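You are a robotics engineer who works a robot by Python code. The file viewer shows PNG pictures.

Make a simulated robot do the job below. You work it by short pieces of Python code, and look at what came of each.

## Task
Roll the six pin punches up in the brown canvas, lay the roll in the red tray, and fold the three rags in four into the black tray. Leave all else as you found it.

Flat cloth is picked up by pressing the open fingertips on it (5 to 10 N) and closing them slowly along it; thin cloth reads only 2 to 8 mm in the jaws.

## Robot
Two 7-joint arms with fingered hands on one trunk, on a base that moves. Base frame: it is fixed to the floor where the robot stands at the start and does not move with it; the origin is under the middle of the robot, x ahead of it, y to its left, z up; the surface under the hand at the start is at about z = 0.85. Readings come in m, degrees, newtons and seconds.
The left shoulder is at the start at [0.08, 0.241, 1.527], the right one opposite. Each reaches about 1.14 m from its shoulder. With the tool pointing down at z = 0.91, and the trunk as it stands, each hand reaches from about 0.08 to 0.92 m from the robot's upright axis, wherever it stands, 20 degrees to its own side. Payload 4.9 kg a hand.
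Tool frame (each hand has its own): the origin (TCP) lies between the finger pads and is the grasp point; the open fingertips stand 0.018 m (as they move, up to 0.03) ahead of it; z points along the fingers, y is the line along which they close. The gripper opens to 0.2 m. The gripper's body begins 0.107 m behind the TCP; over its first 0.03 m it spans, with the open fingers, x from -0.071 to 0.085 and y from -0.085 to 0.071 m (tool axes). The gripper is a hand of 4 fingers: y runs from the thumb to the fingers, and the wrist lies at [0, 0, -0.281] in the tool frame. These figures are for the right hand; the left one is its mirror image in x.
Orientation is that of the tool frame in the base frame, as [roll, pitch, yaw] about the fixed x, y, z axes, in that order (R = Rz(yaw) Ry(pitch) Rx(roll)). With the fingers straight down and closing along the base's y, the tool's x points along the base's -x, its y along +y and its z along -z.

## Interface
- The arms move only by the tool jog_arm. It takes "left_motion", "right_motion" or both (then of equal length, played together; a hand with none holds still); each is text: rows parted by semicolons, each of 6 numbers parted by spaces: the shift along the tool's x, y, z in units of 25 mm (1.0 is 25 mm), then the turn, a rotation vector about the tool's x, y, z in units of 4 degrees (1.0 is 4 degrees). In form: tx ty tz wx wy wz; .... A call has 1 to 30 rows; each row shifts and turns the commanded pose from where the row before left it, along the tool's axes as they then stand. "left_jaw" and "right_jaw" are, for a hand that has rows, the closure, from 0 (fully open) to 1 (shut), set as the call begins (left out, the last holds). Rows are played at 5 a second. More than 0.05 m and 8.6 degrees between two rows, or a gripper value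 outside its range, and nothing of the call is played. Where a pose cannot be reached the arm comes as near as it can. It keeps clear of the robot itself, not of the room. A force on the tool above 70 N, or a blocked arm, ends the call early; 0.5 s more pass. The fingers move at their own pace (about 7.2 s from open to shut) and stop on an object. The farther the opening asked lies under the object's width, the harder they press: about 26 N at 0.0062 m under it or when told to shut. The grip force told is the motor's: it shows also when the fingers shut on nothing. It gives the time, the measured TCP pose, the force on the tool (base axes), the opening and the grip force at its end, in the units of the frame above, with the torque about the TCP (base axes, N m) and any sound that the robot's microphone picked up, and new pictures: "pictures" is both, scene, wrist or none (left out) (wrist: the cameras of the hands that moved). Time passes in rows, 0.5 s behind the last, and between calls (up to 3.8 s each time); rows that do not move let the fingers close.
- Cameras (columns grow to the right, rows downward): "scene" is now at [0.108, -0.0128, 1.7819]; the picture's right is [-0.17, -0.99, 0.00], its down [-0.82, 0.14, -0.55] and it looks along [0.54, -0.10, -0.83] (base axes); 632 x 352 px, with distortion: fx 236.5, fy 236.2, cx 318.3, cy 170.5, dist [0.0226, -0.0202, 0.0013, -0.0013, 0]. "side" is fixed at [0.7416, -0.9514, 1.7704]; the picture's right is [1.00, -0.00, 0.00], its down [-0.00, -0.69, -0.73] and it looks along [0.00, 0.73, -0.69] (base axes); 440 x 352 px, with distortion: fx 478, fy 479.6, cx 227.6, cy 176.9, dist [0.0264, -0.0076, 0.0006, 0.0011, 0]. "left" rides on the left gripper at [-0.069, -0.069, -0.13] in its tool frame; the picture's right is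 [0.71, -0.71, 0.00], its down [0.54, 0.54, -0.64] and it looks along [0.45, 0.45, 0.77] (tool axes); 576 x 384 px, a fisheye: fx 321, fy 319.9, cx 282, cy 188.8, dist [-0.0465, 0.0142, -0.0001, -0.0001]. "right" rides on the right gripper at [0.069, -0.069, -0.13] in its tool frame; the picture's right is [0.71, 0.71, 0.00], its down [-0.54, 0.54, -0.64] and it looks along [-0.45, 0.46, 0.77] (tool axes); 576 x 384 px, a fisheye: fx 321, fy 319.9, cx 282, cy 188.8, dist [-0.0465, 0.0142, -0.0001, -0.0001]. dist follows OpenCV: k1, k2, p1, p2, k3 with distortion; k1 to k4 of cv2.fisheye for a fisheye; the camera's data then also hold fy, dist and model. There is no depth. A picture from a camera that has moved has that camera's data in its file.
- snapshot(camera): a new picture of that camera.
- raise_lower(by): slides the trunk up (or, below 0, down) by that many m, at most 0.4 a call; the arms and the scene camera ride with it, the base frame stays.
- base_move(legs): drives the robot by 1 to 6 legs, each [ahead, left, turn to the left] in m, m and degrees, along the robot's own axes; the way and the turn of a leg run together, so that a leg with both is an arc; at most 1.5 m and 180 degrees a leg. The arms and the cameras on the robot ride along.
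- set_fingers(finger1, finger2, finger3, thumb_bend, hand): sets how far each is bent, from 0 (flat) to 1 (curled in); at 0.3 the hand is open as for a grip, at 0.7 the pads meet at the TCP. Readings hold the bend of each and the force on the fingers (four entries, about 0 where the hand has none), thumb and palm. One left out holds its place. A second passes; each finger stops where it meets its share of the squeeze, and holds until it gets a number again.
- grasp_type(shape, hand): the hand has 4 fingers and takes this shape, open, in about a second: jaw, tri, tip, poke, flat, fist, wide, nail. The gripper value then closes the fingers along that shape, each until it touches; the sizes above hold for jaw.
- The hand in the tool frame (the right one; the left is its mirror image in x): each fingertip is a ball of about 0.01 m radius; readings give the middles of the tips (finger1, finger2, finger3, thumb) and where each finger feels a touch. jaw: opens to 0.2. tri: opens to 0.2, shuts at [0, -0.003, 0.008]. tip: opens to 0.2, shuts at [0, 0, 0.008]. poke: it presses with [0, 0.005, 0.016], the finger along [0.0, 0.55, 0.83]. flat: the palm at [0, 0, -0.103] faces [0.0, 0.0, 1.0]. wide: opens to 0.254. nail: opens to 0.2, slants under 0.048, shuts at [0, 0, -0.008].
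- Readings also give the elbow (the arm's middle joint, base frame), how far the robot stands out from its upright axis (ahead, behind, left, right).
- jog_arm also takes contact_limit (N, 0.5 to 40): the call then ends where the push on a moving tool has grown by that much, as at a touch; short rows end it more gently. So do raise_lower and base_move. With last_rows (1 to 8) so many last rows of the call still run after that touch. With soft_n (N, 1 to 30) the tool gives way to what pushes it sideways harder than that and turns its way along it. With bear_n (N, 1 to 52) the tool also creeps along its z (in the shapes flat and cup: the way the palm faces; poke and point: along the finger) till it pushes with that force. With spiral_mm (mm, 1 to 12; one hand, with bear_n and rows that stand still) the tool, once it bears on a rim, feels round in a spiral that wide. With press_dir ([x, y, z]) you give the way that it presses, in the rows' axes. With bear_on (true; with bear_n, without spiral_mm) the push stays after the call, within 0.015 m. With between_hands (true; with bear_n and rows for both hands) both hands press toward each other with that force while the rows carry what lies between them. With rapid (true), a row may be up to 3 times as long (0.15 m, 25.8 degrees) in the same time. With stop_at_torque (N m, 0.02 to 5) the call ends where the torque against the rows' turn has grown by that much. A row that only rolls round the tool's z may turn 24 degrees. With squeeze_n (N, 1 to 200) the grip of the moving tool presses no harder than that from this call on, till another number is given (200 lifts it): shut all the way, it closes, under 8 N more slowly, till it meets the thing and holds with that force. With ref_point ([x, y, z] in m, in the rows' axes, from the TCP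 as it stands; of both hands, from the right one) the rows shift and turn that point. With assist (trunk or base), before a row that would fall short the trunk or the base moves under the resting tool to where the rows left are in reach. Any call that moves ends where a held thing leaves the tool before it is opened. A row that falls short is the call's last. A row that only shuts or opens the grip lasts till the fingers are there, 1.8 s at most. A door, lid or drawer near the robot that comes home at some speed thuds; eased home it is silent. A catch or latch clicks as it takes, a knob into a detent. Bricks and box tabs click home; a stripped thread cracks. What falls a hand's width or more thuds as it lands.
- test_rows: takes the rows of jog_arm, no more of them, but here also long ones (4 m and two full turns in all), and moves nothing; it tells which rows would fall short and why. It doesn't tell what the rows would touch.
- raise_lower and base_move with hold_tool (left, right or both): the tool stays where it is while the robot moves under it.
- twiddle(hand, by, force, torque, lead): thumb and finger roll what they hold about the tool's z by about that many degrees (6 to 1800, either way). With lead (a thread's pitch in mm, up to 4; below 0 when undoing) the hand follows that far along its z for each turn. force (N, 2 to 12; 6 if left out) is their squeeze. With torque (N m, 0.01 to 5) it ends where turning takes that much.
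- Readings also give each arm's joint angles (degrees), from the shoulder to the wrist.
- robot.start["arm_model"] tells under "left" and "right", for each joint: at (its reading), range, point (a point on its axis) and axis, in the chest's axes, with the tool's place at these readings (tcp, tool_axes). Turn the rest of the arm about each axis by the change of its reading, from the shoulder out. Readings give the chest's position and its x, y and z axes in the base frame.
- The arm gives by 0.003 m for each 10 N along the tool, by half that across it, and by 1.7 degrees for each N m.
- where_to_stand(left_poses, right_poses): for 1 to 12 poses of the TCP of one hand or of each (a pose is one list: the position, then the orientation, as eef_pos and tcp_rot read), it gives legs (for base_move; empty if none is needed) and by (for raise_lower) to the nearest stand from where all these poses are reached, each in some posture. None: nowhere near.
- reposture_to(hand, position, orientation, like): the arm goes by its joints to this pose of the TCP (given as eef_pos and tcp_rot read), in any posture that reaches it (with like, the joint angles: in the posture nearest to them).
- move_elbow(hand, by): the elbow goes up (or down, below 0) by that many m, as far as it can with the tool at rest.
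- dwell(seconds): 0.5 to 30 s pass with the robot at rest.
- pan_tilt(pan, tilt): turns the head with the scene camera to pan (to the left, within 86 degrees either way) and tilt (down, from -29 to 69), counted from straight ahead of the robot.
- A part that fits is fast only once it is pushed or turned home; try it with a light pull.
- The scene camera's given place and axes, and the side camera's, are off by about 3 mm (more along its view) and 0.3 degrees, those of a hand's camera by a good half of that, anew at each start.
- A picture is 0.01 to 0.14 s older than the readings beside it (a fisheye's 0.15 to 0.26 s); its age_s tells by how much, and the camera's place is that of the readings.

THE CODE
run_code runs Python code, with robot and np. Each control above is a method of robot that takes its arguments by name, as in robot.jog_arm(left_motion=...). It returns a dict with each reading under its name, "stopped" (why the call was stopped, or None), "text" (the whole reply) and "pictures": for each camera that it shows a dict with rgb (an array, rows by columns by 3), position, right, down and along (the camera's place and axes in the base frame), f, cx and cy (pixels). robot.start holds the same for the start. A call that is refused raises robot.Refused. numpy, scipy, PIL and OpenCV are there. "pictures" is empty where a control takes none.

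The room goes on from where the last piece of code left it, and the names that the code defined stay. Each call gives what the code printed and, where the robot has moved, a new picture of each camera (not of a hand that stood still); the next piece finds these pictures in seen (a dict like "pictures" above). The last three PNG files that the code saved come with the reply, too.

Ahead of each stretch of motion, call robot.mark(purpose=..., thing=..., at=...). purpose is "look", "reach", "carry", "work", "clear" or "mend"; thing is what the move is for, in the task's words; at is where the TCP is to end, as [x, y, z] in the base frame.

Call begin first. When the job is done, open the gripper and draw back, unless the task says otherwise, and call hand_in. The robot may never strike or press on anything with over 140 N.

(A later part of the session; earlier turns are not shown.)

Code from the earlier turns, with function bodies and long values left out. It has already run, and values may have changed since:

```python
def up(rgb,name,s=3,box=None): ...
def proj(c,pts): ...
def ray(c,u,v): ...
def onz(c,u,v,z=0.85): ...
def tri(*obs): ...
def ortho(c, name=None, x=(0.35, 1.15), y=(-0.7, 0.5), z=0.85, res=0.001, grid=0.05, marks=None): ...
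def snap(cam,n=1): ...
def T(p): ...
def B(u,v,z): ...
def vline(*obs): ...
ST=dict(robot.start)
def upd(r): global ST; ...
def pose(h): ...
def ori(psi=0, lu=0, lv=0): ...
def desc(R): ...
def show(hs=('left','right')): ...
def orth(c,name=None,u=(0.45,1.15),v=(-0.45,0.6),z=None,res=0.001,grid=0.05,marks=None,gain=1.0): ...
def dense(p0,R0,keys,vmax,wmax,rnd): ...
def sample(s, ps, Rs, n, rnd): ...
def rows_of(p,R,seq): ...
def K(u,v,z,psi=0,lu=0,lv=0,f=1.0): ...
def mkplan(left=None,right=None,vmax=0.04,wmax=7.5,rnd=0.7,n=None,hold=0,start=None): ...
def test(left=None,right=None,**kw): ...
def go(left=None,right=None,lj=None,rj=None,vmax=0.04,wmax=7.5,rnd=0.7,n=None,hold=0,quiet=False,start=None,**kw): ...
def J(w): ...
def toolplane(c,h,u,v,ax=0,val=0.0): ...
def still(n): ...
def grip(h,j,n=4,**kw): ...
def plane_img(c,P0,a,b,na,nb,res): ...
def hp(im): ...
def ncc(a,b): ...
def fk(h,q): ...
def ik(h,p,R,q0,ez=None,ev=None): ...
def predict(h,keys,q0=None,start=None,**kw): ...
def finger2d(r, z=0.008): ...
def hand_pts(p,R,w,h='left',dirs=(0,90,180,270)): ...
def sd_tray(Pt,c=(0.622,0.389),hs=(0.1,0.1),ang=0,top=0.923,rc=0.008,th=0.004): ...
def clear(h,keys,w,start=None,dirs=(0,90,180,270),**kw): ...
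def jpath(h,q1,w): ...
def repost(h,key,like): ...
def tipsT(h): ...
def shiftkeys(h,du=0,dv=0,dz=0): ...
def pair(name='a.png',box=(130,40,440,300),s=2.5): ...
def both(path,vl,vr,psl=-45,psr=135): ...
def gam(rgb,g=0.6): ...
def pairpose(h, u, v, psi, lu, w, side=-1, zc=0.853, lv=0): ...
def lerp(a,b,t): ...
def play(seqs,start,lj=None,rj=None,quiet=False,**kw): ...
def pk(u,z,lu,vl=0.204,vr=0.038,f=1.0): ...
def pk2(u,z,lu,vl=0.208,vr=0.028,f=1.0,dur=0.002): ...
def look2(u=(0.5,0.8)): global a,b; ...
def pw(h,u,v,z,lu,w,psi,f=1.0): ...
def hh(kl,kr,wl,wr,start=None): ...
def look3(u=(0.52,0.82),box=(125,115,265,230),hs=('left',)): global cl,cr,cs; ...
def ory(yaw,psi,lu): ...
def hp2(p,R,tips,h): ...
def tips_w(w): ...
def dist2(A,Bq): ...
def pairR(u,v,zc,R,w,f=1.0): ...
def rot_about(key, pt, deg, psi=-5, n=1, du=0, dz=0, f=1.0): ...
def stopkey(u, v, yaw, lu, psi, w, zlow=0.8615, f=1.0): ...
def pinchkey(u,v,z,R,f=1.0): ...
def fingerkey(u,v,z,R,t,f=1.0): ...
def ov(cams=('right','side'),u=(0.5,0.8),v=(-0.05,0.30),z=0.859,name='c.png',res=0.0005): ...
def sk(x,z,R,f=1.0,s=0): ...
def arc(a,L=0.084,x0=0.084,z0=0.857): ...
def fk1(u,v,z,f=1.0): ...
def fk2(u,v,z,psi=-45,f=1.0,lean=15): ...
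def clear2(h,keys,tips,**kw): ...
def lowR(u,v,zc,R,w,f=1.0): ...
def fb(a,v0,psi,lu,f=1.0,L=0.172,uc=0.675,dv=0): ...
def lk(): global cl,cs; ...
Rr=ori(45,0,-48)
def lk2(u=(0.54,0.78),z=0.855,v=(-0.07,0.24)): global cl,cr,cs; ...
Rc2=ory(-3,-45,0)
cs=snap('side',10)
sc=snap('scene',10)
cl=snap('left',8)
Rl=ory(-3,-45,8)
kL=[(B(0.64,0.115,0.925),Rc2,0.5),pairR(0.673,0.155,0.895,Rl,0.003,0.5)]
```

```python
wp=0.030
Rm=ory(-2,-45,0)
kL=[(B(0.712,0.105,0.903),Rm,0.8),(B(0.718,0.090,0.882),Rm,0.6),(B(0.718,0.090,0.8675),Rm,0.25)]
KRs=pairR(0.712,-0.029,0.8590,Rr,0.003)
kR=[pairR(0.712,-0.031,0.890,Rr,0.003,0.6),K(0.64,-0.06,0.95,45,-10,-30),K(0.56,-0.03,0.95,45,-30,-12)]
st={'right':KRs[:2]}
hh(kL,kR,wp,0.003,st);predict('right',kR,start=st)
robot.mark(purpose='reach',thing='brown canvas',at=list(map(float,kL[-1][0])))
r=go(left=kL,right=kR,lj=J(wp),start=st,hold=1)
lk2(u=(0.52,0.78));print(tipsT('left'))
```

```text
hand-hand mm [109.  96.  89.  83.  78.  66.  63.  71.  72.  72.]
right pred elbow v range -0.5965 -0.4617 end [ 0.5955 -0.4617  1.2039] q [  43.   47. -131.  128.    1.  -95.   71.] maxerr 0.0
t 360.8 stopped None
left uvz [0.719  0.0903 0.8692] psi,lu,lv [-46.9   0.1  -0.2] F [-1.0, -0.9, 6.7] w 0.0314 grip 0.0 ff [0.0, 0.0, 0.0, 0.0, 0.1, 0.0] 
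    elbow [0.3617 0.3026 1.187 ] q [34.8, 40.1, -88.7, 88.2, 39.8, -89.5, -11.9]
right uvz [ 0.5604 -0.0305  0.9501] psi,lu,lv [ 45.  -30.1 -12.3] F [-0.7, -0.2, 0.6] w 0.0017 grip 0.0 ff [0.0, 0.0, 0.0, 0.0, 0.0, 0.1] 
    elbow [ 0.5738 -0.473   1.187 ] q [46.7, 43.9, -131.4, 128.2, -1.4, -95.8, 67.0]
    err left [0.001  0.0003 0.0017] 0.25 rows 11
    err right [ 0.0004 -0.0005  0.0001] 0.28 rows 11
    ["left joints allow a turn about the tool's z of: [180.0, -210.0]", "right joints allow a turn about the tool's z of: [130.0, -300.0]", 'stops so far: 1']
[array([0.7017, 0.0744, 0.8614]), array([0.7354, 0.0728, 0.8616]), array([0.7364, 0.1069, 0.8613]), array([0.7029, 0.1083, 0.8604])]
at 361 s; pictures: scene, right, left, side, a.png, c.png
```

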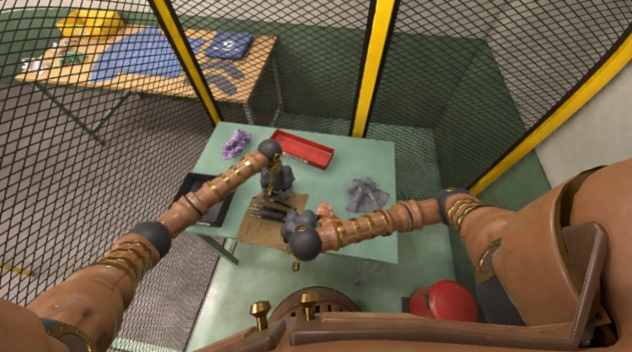

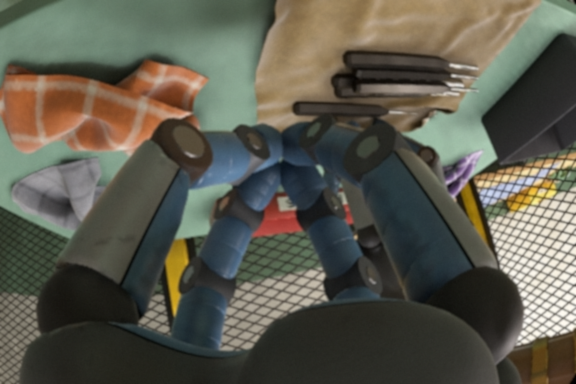

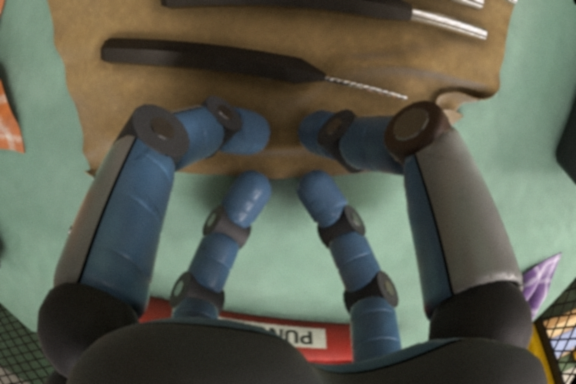

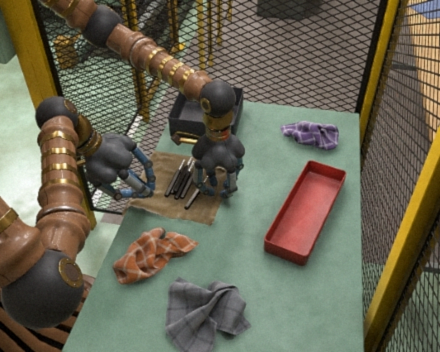

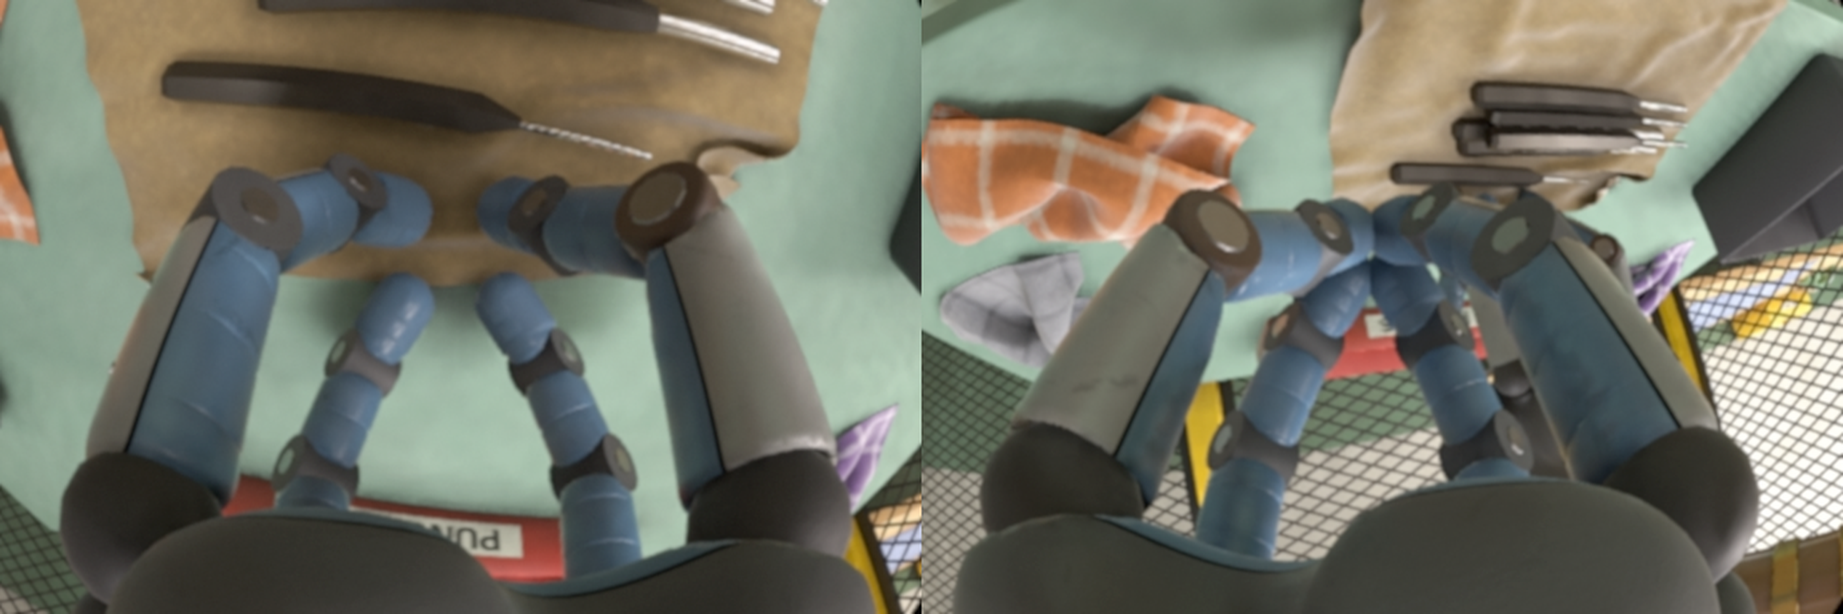

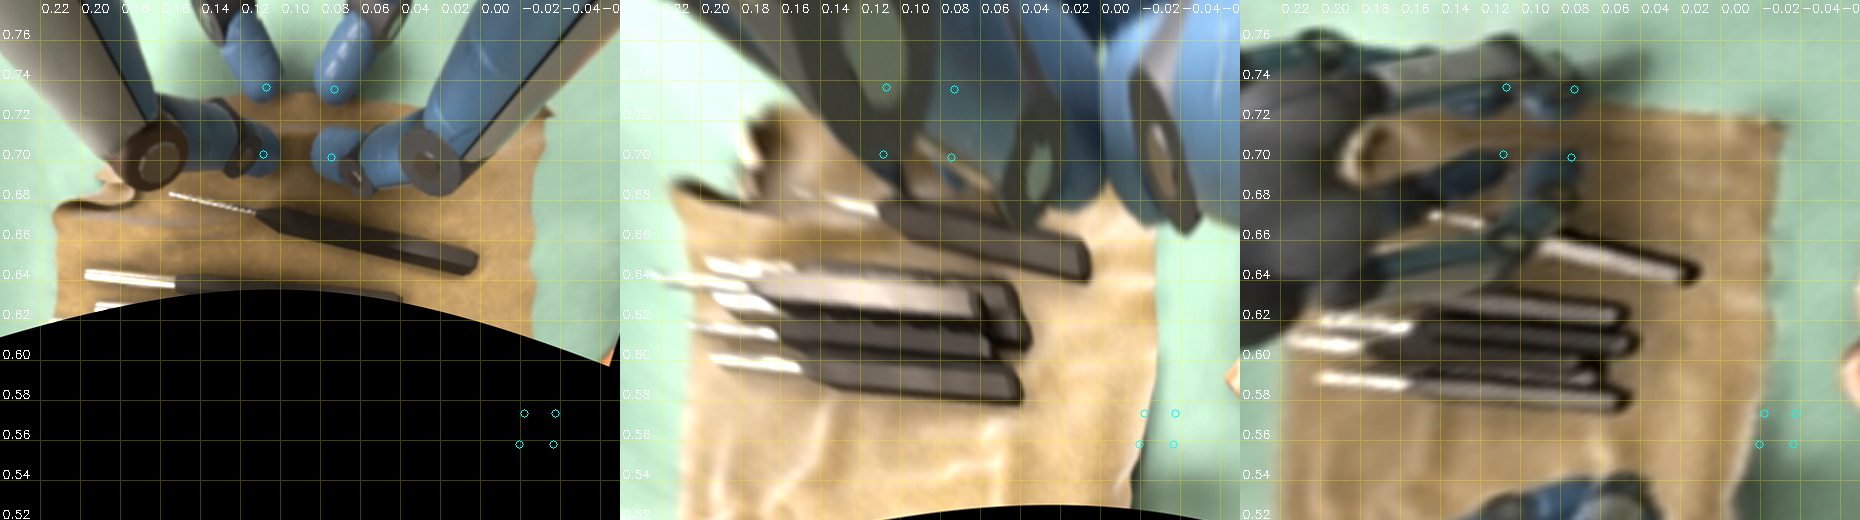

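```python
r=grip('left',1.0,6,bear_n=7)
lk2(u=(0.52,0.78));print(tipsT('left'))
Rn=ory(45,45,-42)
tp=tips_w(0.003);W=Rn.apply(tp);print([np.round(T(w_),4) for w_ in W])
```

```text
t 363.7 stopped None
left uvz [0.7188 0.0902 0.8739] psi,lu,lv [-46.9  -0.2  -0.1] F [-0.5, -0.2, 7.5] w 0.0 grip 25.9 ff [0.0, 0.0, 0.0, 0.0, 0.0, 0.0] 
    elbow [0.3616 0.3035 1.188 ] q [35.2, 40.1, -88.6, 88.9, 39.8, -89.9, -11.9]
   tips [[-0.0077, 0.0, 0.0123], [0.0005, 0.0089, 0.0132], [0.0075, -0.0003, 0.0121], [0.0008, -0.0101, 0.0117]]
[array([0.7132, 0.0849, 0.8616]), array([0.7253, 0.084 , 0.8607]), array([0.7241, 0.0955, 0.8618]), array([0.7125, 0.0981, 0.8622])]
[array([-0.0062,  0.0053, -0.0114]), array([ 0.0023,  0.0138, -0.0005]), array([ 0.0138,  0.0023, -0.0005]), array([ 0.0053, -0.0062, -0.0114])]
at 369 s; pictures: scene, right, left, side, a.png, c.png
```

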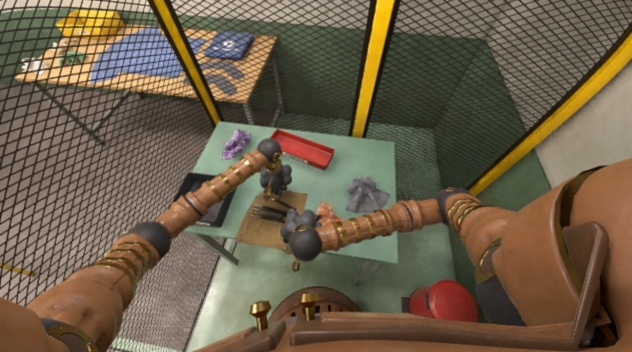

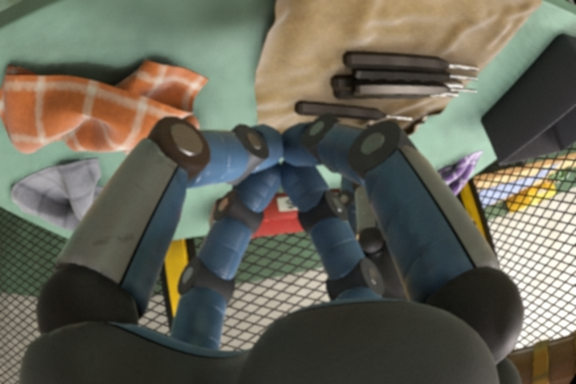

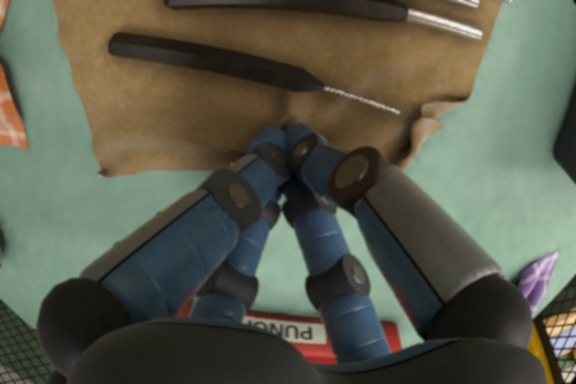

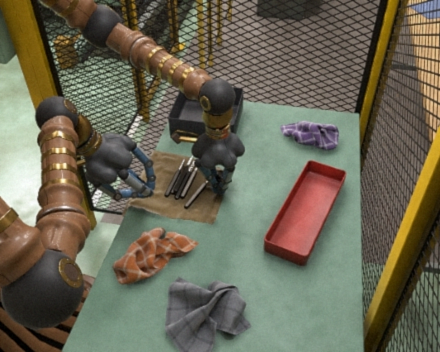

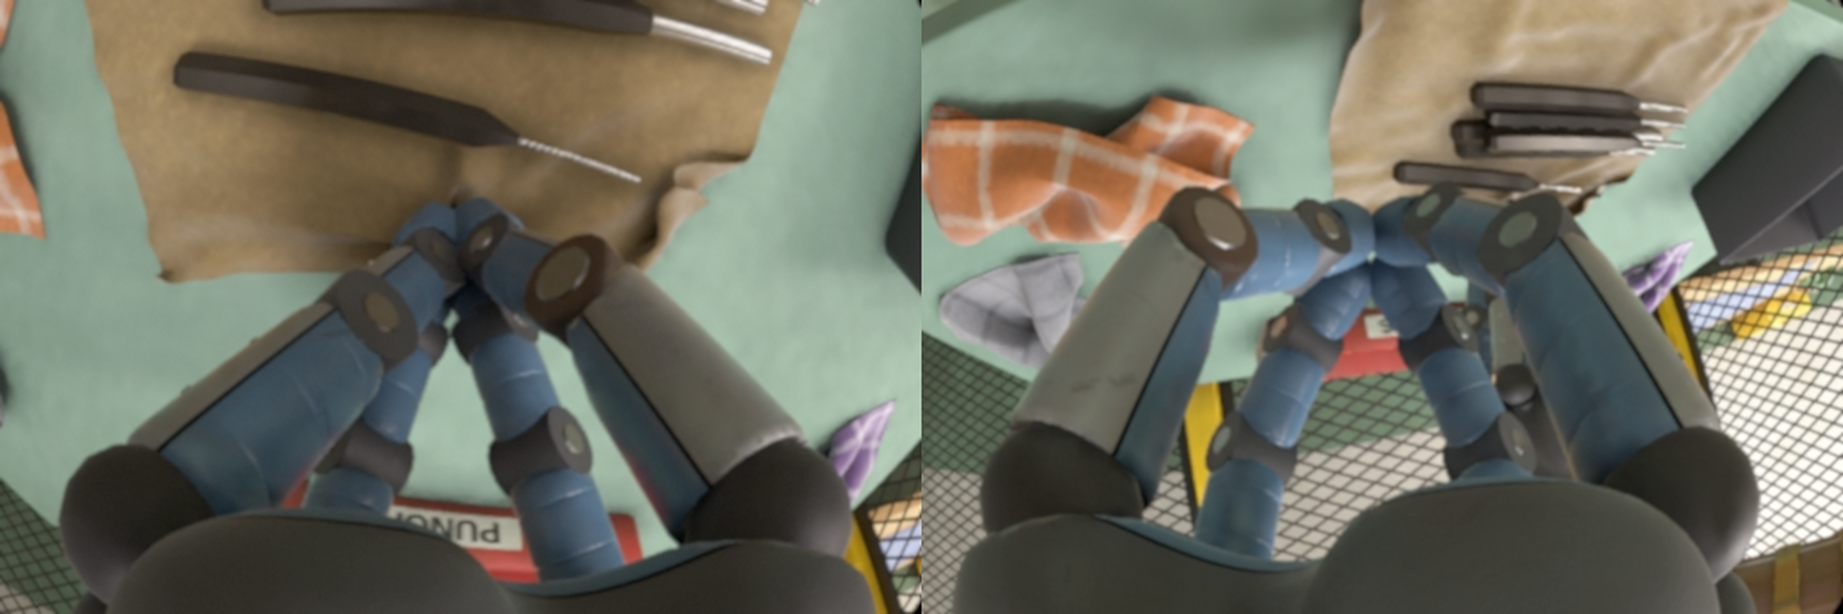

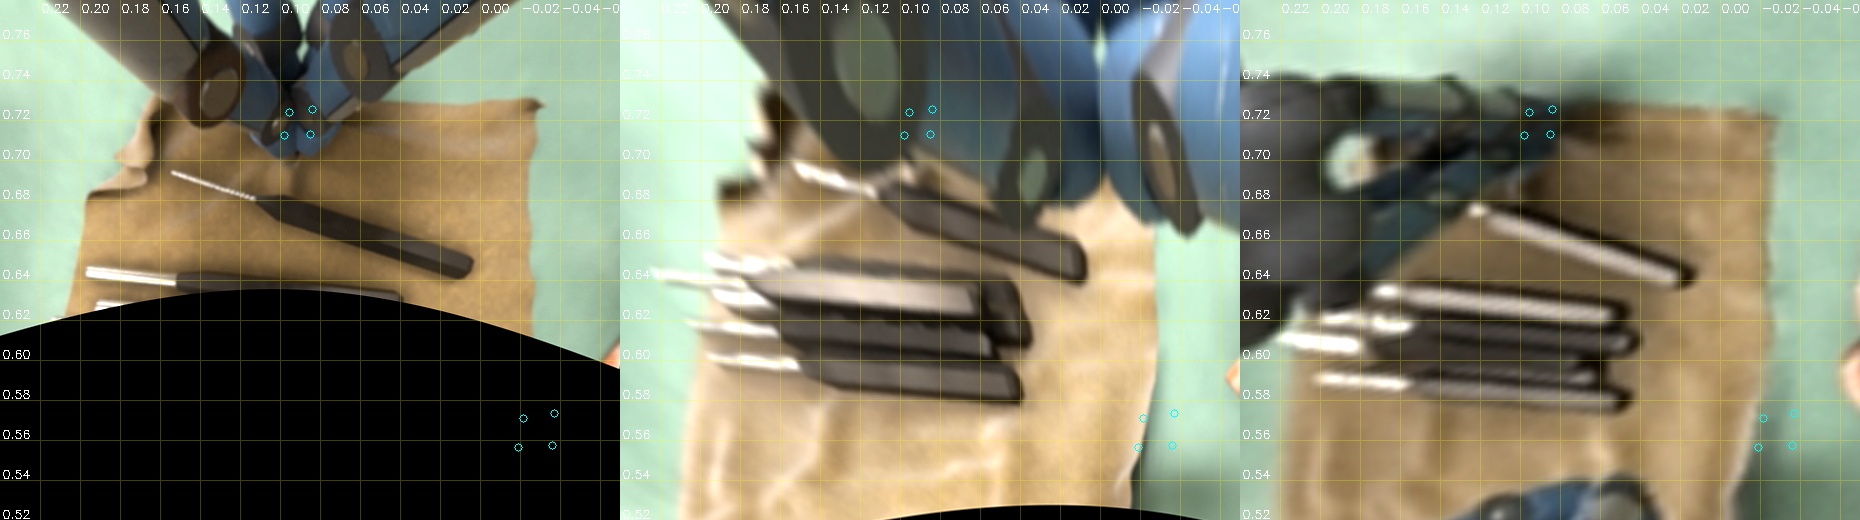

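```python
Rn=ory(45,45,-44);t0=tips_w(0.003)[0]
kR=[fingerkey(0.625,-0.022,0.90,Rn,t0),fingerkey(0.636,-0.016,0.872,Rn,t0,0.6),fingerkey(0.638,-0.013,0.8642,Rn,t0,0.3),fingerkey(0.664,0.024,0.8642,Rn,t0,0.22)]
hh(None,kR,0.0,0.003);predict('right',kR);clear('right',kR,0.003)
robot.mark(purpose='mend',thing='pin punches',at=list(map(float,kR[-1][0])))
r=go(right=kR)
lk2(u=(0.52,0.78));print(tipsT('right'),ST['right_touch'])
```

```text
hand-hand mm [70. 67. 63. 62. 62. 59. 53. 47. 41. 34. 25. 17. 10.  4.  1.]
right pred elbow v range -0.4889 -0.4465 end [ 0.6727 -0.4465  1.2907] q [  35.   62. -138.  110.   -9.  -59.   53.] maxerr 0.0
right clearance mm black,red,table,lfence,bfence [229.6 169.6   2.7 505.1 418.6] at rows [14 14 11 14 14]
t 373.7 stopped None
right uvz [0.6702 0.0188 0.8758] psi,lu,lv [ 90.  -31.2 -31.1] F [-1.5, -2.2, -1.2] w 0.0063 grip 3.2 ff [0.0, 0.0, 0.0, 0.0, 0.1, 0.0] 
    elbow [ 0.6745 -0.4456  1.29  ] q [35.1, 61.7, -137.9, 110.8, -9.1, -60.6, 53.3]
    err right [0.0003 0.0004 0.0002] 0.09 rows 15
    ["right joints allow a turn about the tool's z of: [180.0, -240.0]", 'stops so far: 1']
[array([0.6632, 0.0253, 0.8649]), array([0.6724, 0.0326, 0.8763]), array([0.6853, 0.0226, 0.8762]), array([0.6754, 0.0129, 0.8649])] [None, None, None, [-0.0059, -0.0254, 0.0184]]
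at 374 s; pictures: scene, right, side, a.png, c.png
```

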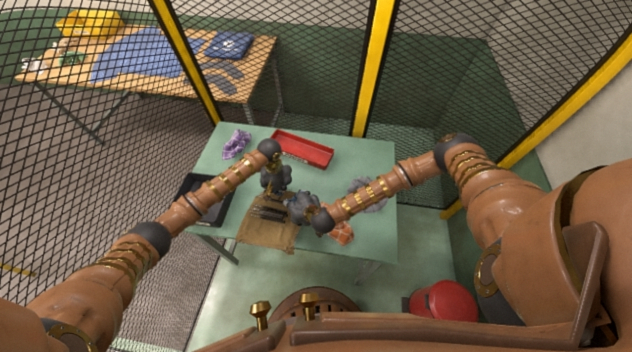

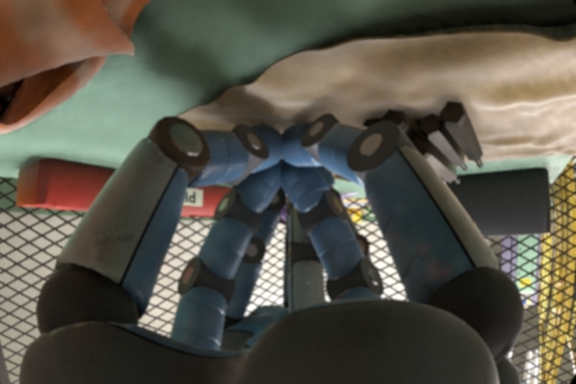

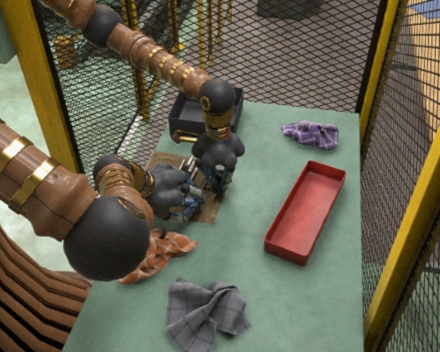

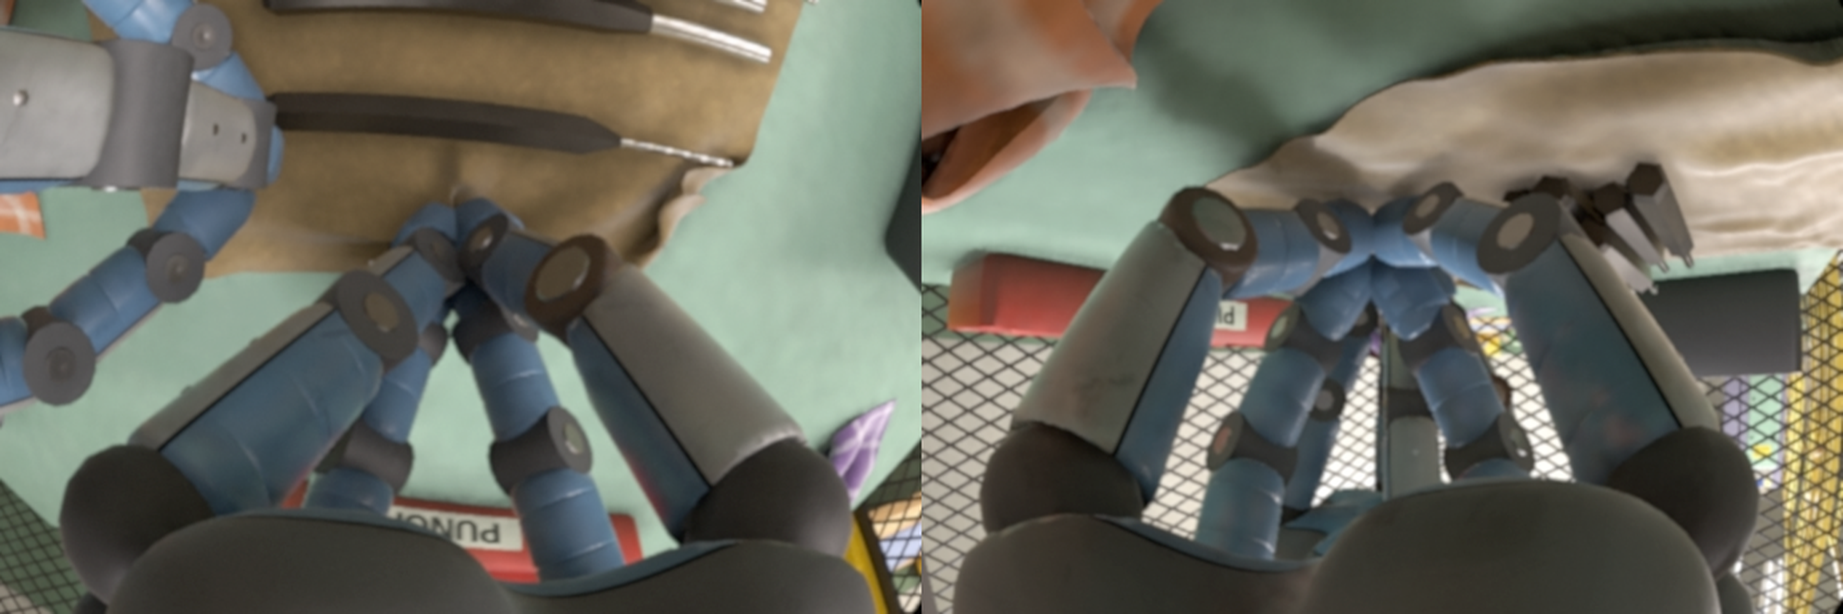

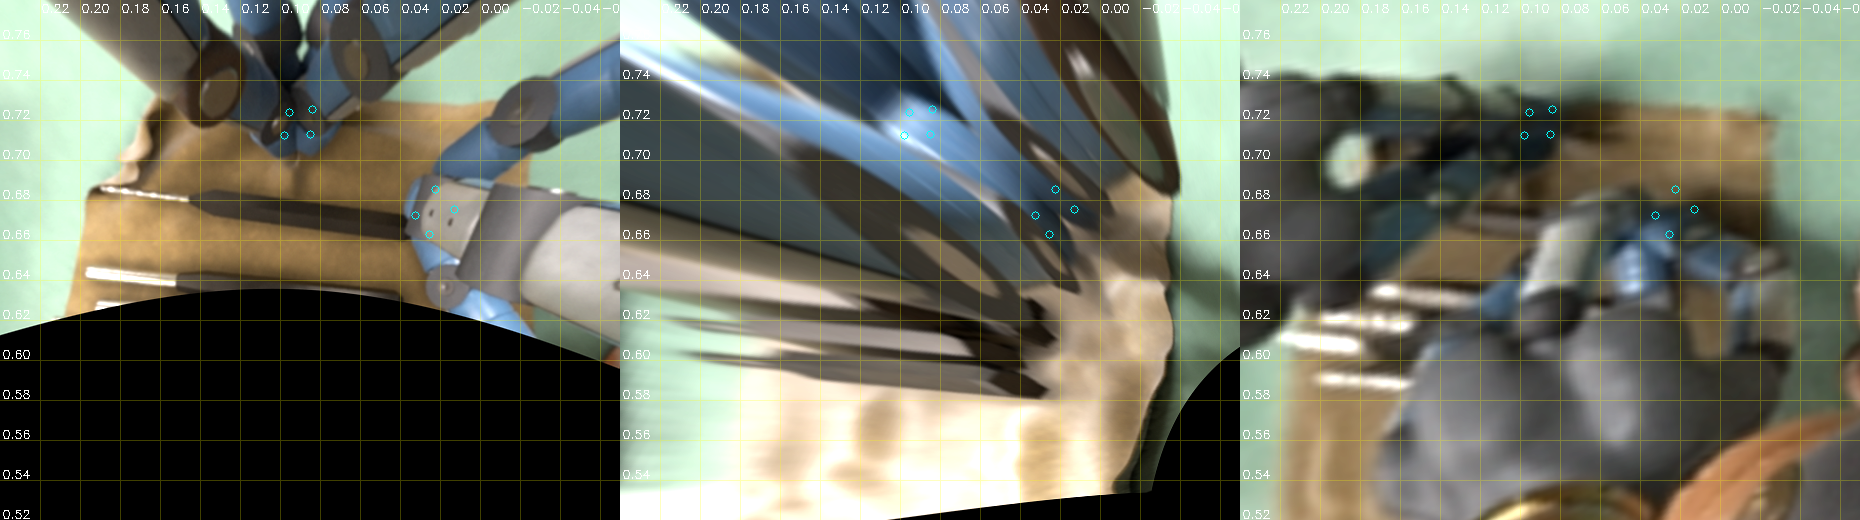

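```python
Rs=ory(-4,45,-44)
pL,RL=pose('left');uL=T(pL)
kR0=[fingerkey(0.655,0.012,0.868,Rn,t0,0.4),fingerkey(0.635,0.0,0.905,Rn,t0,0.8)]
kR=kR0+[pairR(0.60,0.06,0.91,ory(12,45,-44),0.003,0.7),pairR(0.605,0.098,0.895,Rs,0.003,0.4)]
kL=[(B(0.719,0.090,0.8765),Rm,0.03),(B(0.725,0.090,0.878),Rm,0.1),(B(0.785,0.090,0.878),Rm,0.25),(B(0.790,0.090,0.878),Rm,0.1)]
hh(kL,kR,0.0,0.003);predict('right',kR);clear('right',kR,0.003);clear('left',kL,0.0)
```

```text
hand-hand mm [ 5. 14. 25. 28. 28. 23. 22. 26. 33. 41. 48. 55. 62. 67. 71. 72.]
right pred elbow v range -0.4628 -0.281 end [ 0.5371 -0.281   1.1543] q [   9.   34. -101.   95.   -7. -106.   65.] maxerr 0.0
right clearance mm black,red,table,lfence,bfence [132.2 172.3   5.  399.2 422. ] at rows [15  0  0 15  0]
left clearance mm black,red,table,lfence,bfence [143.6  60.5   5.  413.9 278.9] at rows [ 0 12  0  9 12]
at 374 s; pictures: none, as the robot has not moved
```

```python
robot.mark(purpose='work',thing='brown canvas',at=list(map(float,kL[-1][0])))
r=go(left=kL,right=kR)
lk2(u=(0.48,0.84));print(tipsT('left'),tipsT('right'))
```

```text
t 378.3 stopped None
left uvz [0.7893 0.0887 0.8758] psi,lu,lv [-47.    0.1   0.4] F [-0.3, 0.1, 0.7] w 0.0 grip 3.0 ff [0.1, 0.0, 0.1, 0.1, 0.0, 0.0] 
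    elbow [0.4219 0.2788 1.217 ] q [23.5, 44.8, -80.7, 75.4, 44.4, -85.9, -15.3]
right uvz [0.6048 0.0974 0.9057] psi,lu,lv [ 41.1 -44.    3.3] F [-2.0, -0.9, 0.1] w 0.0059 grip 3.4 ff [0.1, 0.0, 0.0, 0.1, 0.0, 0.0] 
    elbow [ 0.5293 -0.2839  1.149 ] q [9.0, 32.6, -100.1, 95.6, -9.4, -106.4, 63.4]
    err left [-0.0007 -0.0013 -0.0022] 0.36 rows 16
    err right [-0.0005 -0.0006 -0.0007] 0.3 rows 16
    ["left joints allow a turn about the tool's z of: [170.0, -140.0]", "right joints allow a turn about the tool's z of: [130.0, -290.0]", 'stops so far: 1']
[array([0.7813, 0.0809, 0.867 ]), array([0.7974, 0.0803, 0.8659]), array([0.7976, 0.0966, 0.8663]), array([0.782 , 0.0963, 0.8673])] [array([0.6051, 0.1069, 0.8947]), array([0.6173, 0.1049, 0.9069]), array([0.6175, 0.0885, 0.9062]), array([0.6037, 0.0896, 0.8949])]
at 378 s; pictures: scene, right, left, side, a.png, c.png
```

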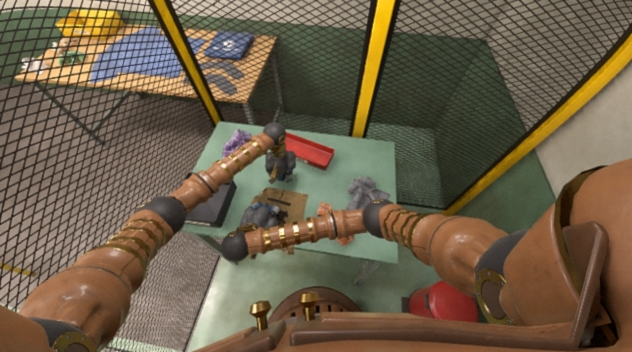

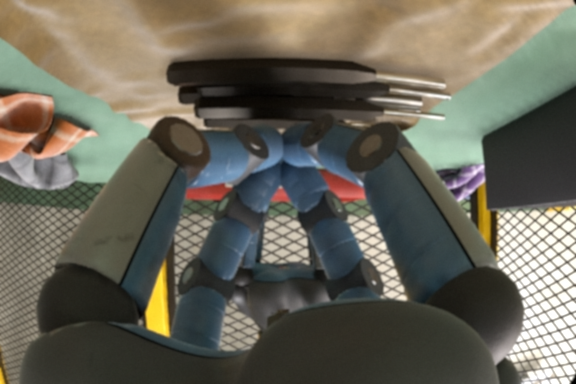

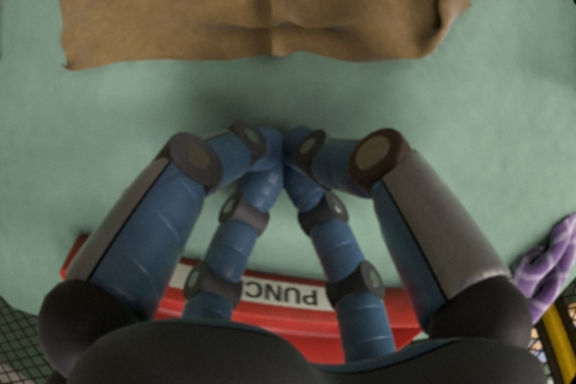

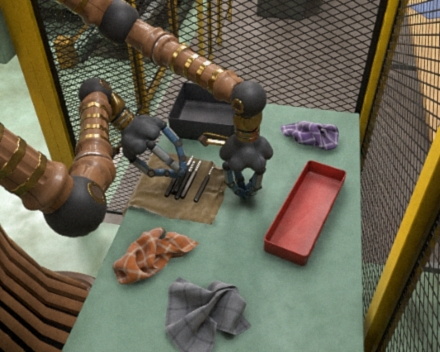

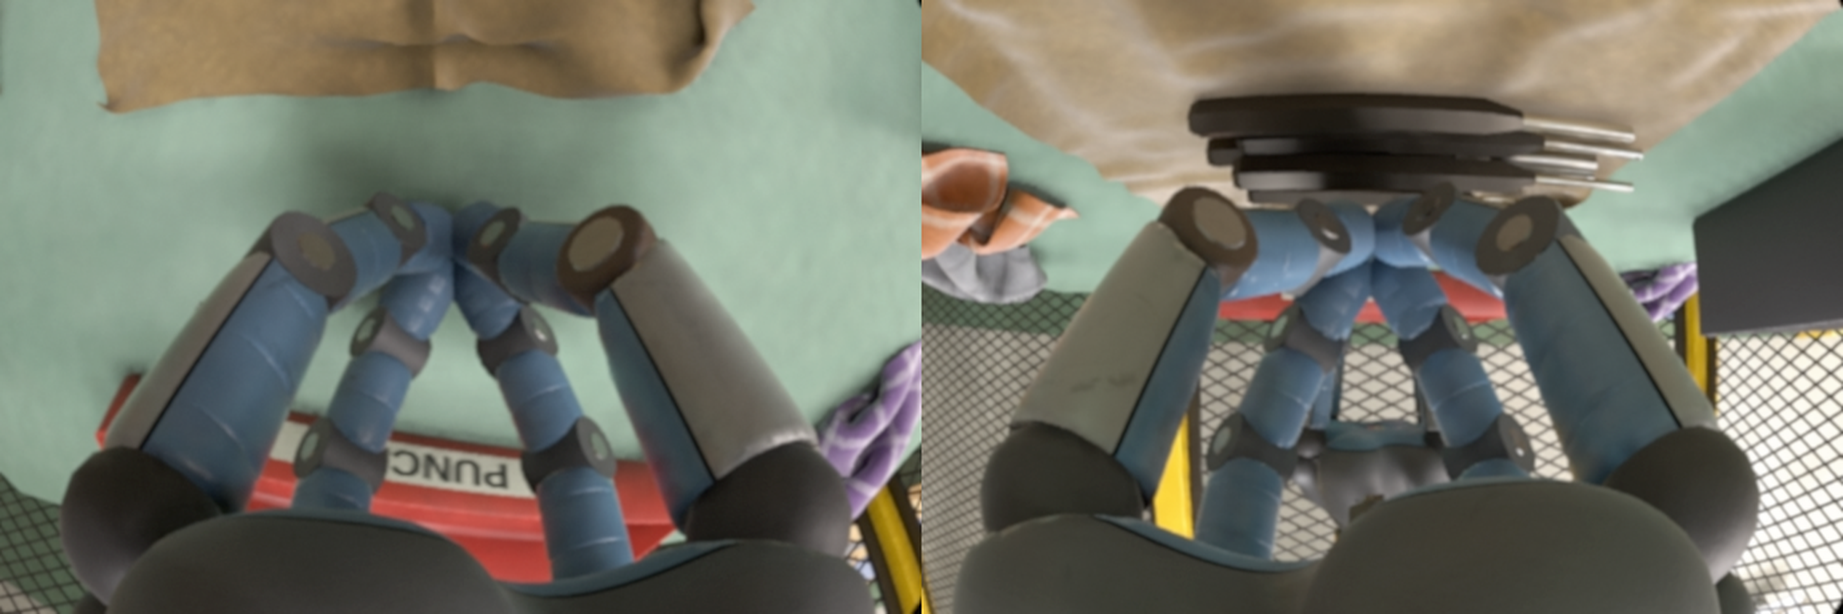

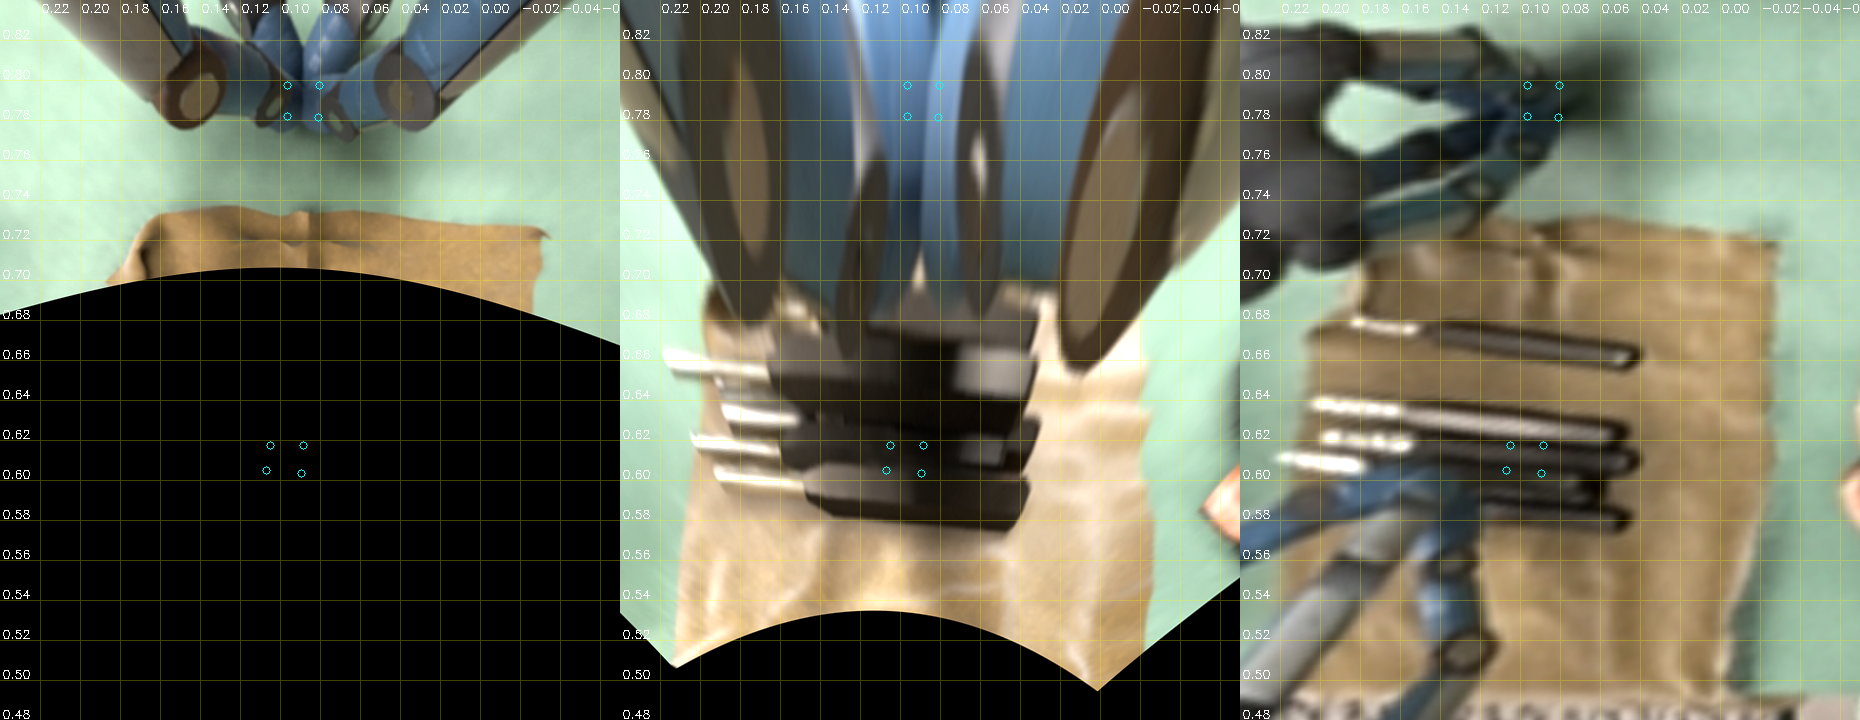

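```python
wp=0.036
kL=[(B(0.76,0.095,0.888),Rm,0.6),(B(0.720,0.102,0.882),Rm,0.6),(B(0.716,0.102,0.8728),Rm,0.3),(B(0.703,0.102,0.8728),Rm,0.25),(B(0.707,0.102,0.8715),Rm,0.15),(B(0.707,0.102,0.8678),Rm,0.15)]
hh(kL,None,wp,0.003)
robot.mark(purpose='mend',thing='brown canvas',at=list(map(float,kL[-1][0])))
r=go(left=kL,lj=J(wp),hold=1)
lk2(u=(0.52,0.78));print(tipsT('left'))
```

```text
hand-hand mm [67. 57. 44. 29. 19. 13. 11. 10.  9.]
t 380.5 stopped None
left uvz [0.7067 0.1028 0.8697] psi,lu,lv [-46.9   0.1  -0. ] F [0.0, -1.4, 4.4] w 0.0366 grip 0.2 ff [0.1, 0.0, 0.0, 0.0, 0.0, 0.0] 
    elbow [0.3463 0.3089 1.182 ] q [38.2, 39.1, -89.8, 90.3, 39.0, -90.4, -13.1]
    err left [-0.0003  0.0008  0.0019] 0.17 rows 10
    ["left joints allow a turn about the tool's z of: [180.0, -90.0]", 'stops so far: 1']
[array([0.6867, 0.0835, 0.8616]), array([0.7259, 0.0827, 0.8617]), array([0.7272, 0.1216, 0.8622]), array([0.6881, 0.1236, 0.8627])]
at 381 s; pictures: scene, left, side, a.png, c.png
```

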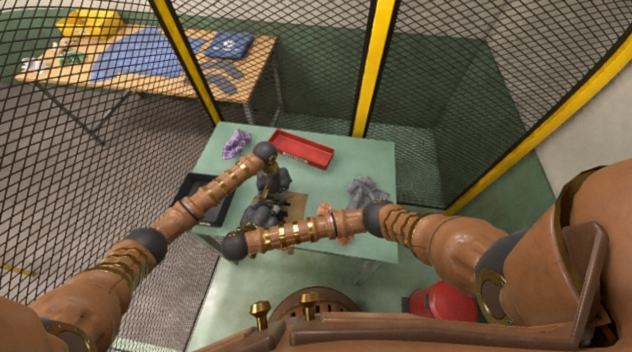

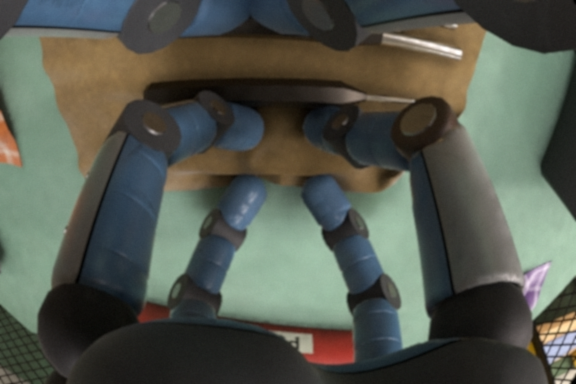

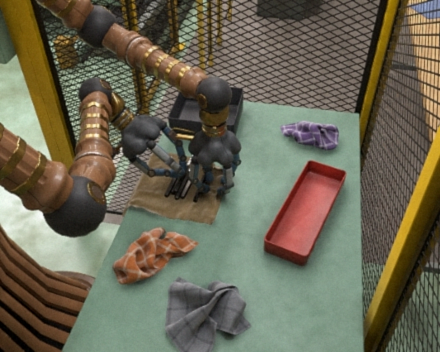

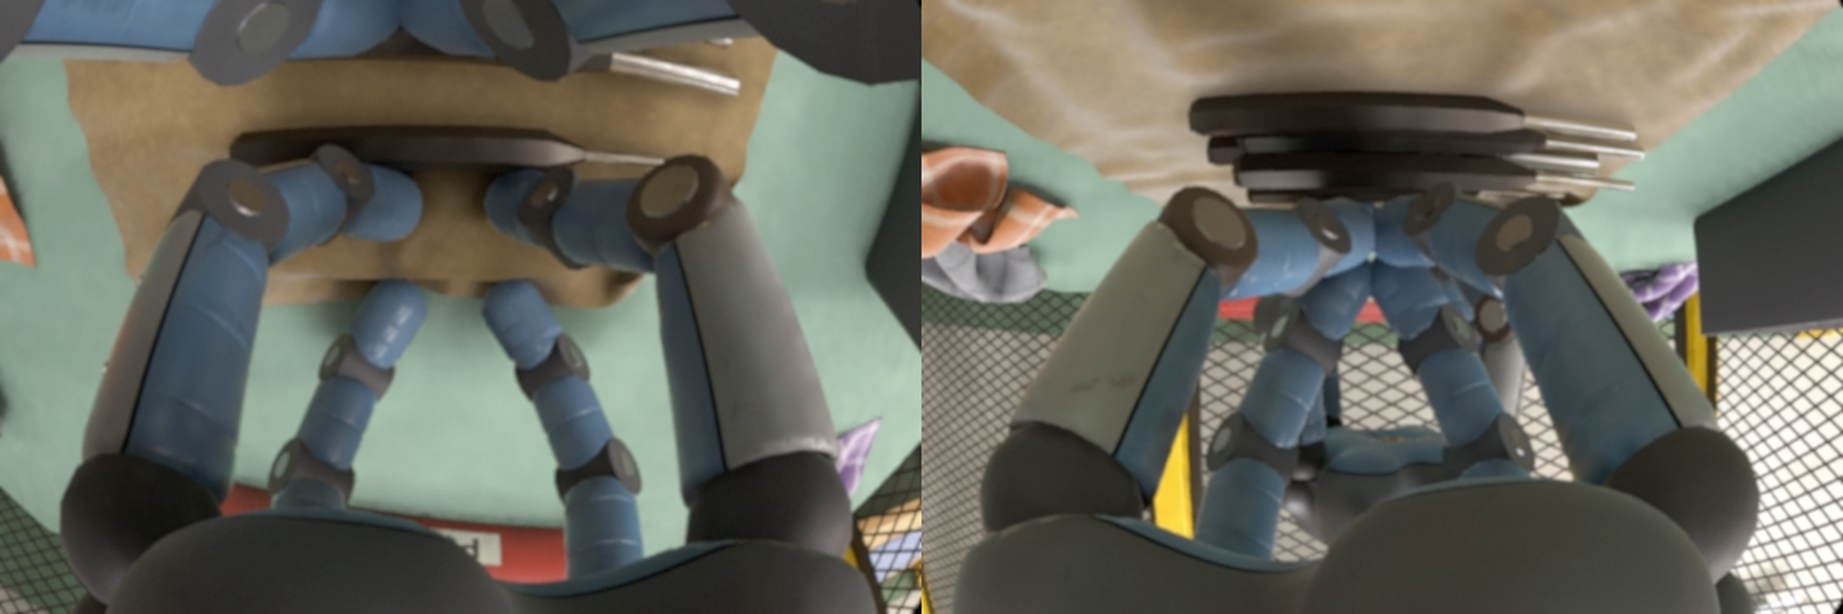

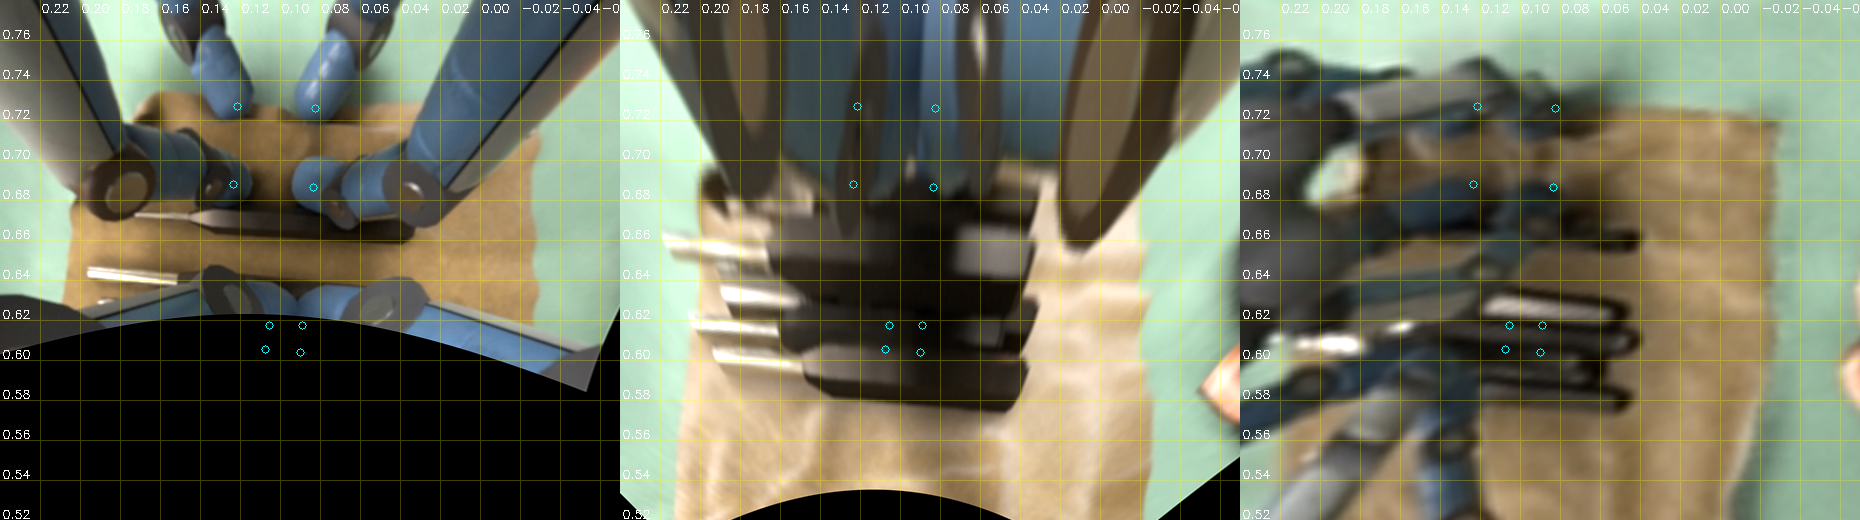

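```python
kL2=[(B(0.707,0.102,0.8728),Rm,0.2),(B(0.7005,0.102,0.8728),Rm,0.15),(B(0.701,0.102,0.8678),Rm,0.15)]
r=go(left=kL2,start={'left':kL[-1][:2]},quiet=True)
r=grip('left',1.0,6,bear_n=6)
lk2(u=(0.52,0.78));print(tipsT('left'))
```

```text
t 385.1 stopped None
left uvz [0.7009 0.1027 0.8707] psi,lu,lv [-47.    0.2  -0.1] F [-1.1, -1.2, 5.7] w 0.0 grip 26.2 ff [0.0, 0.0, 0.0, 0.0, 0.0, 0.1] 
    elbow [0.3411 0.31   1.18  ] q [39.1, 38.7, -90.4, 91.4, 38.6, -90.9, -13.0]
   tips [[-0.0113, -0.0004, 0.0086], [0.0009, 0.011, 0.0081], [0.0111, 0.0013, 0.008], [0.0, -0.0078, 0.008]]
[array([0.6924, 0.0953, 0.8621]), array([0.7091, 0.0953, 0.8626]), array([0.7099, 0.1093, 0.8627]), array([0.6956, 0.1084, 0.8627])]
at 385 s; pictures: scene, left, side, a.png, c.png
```

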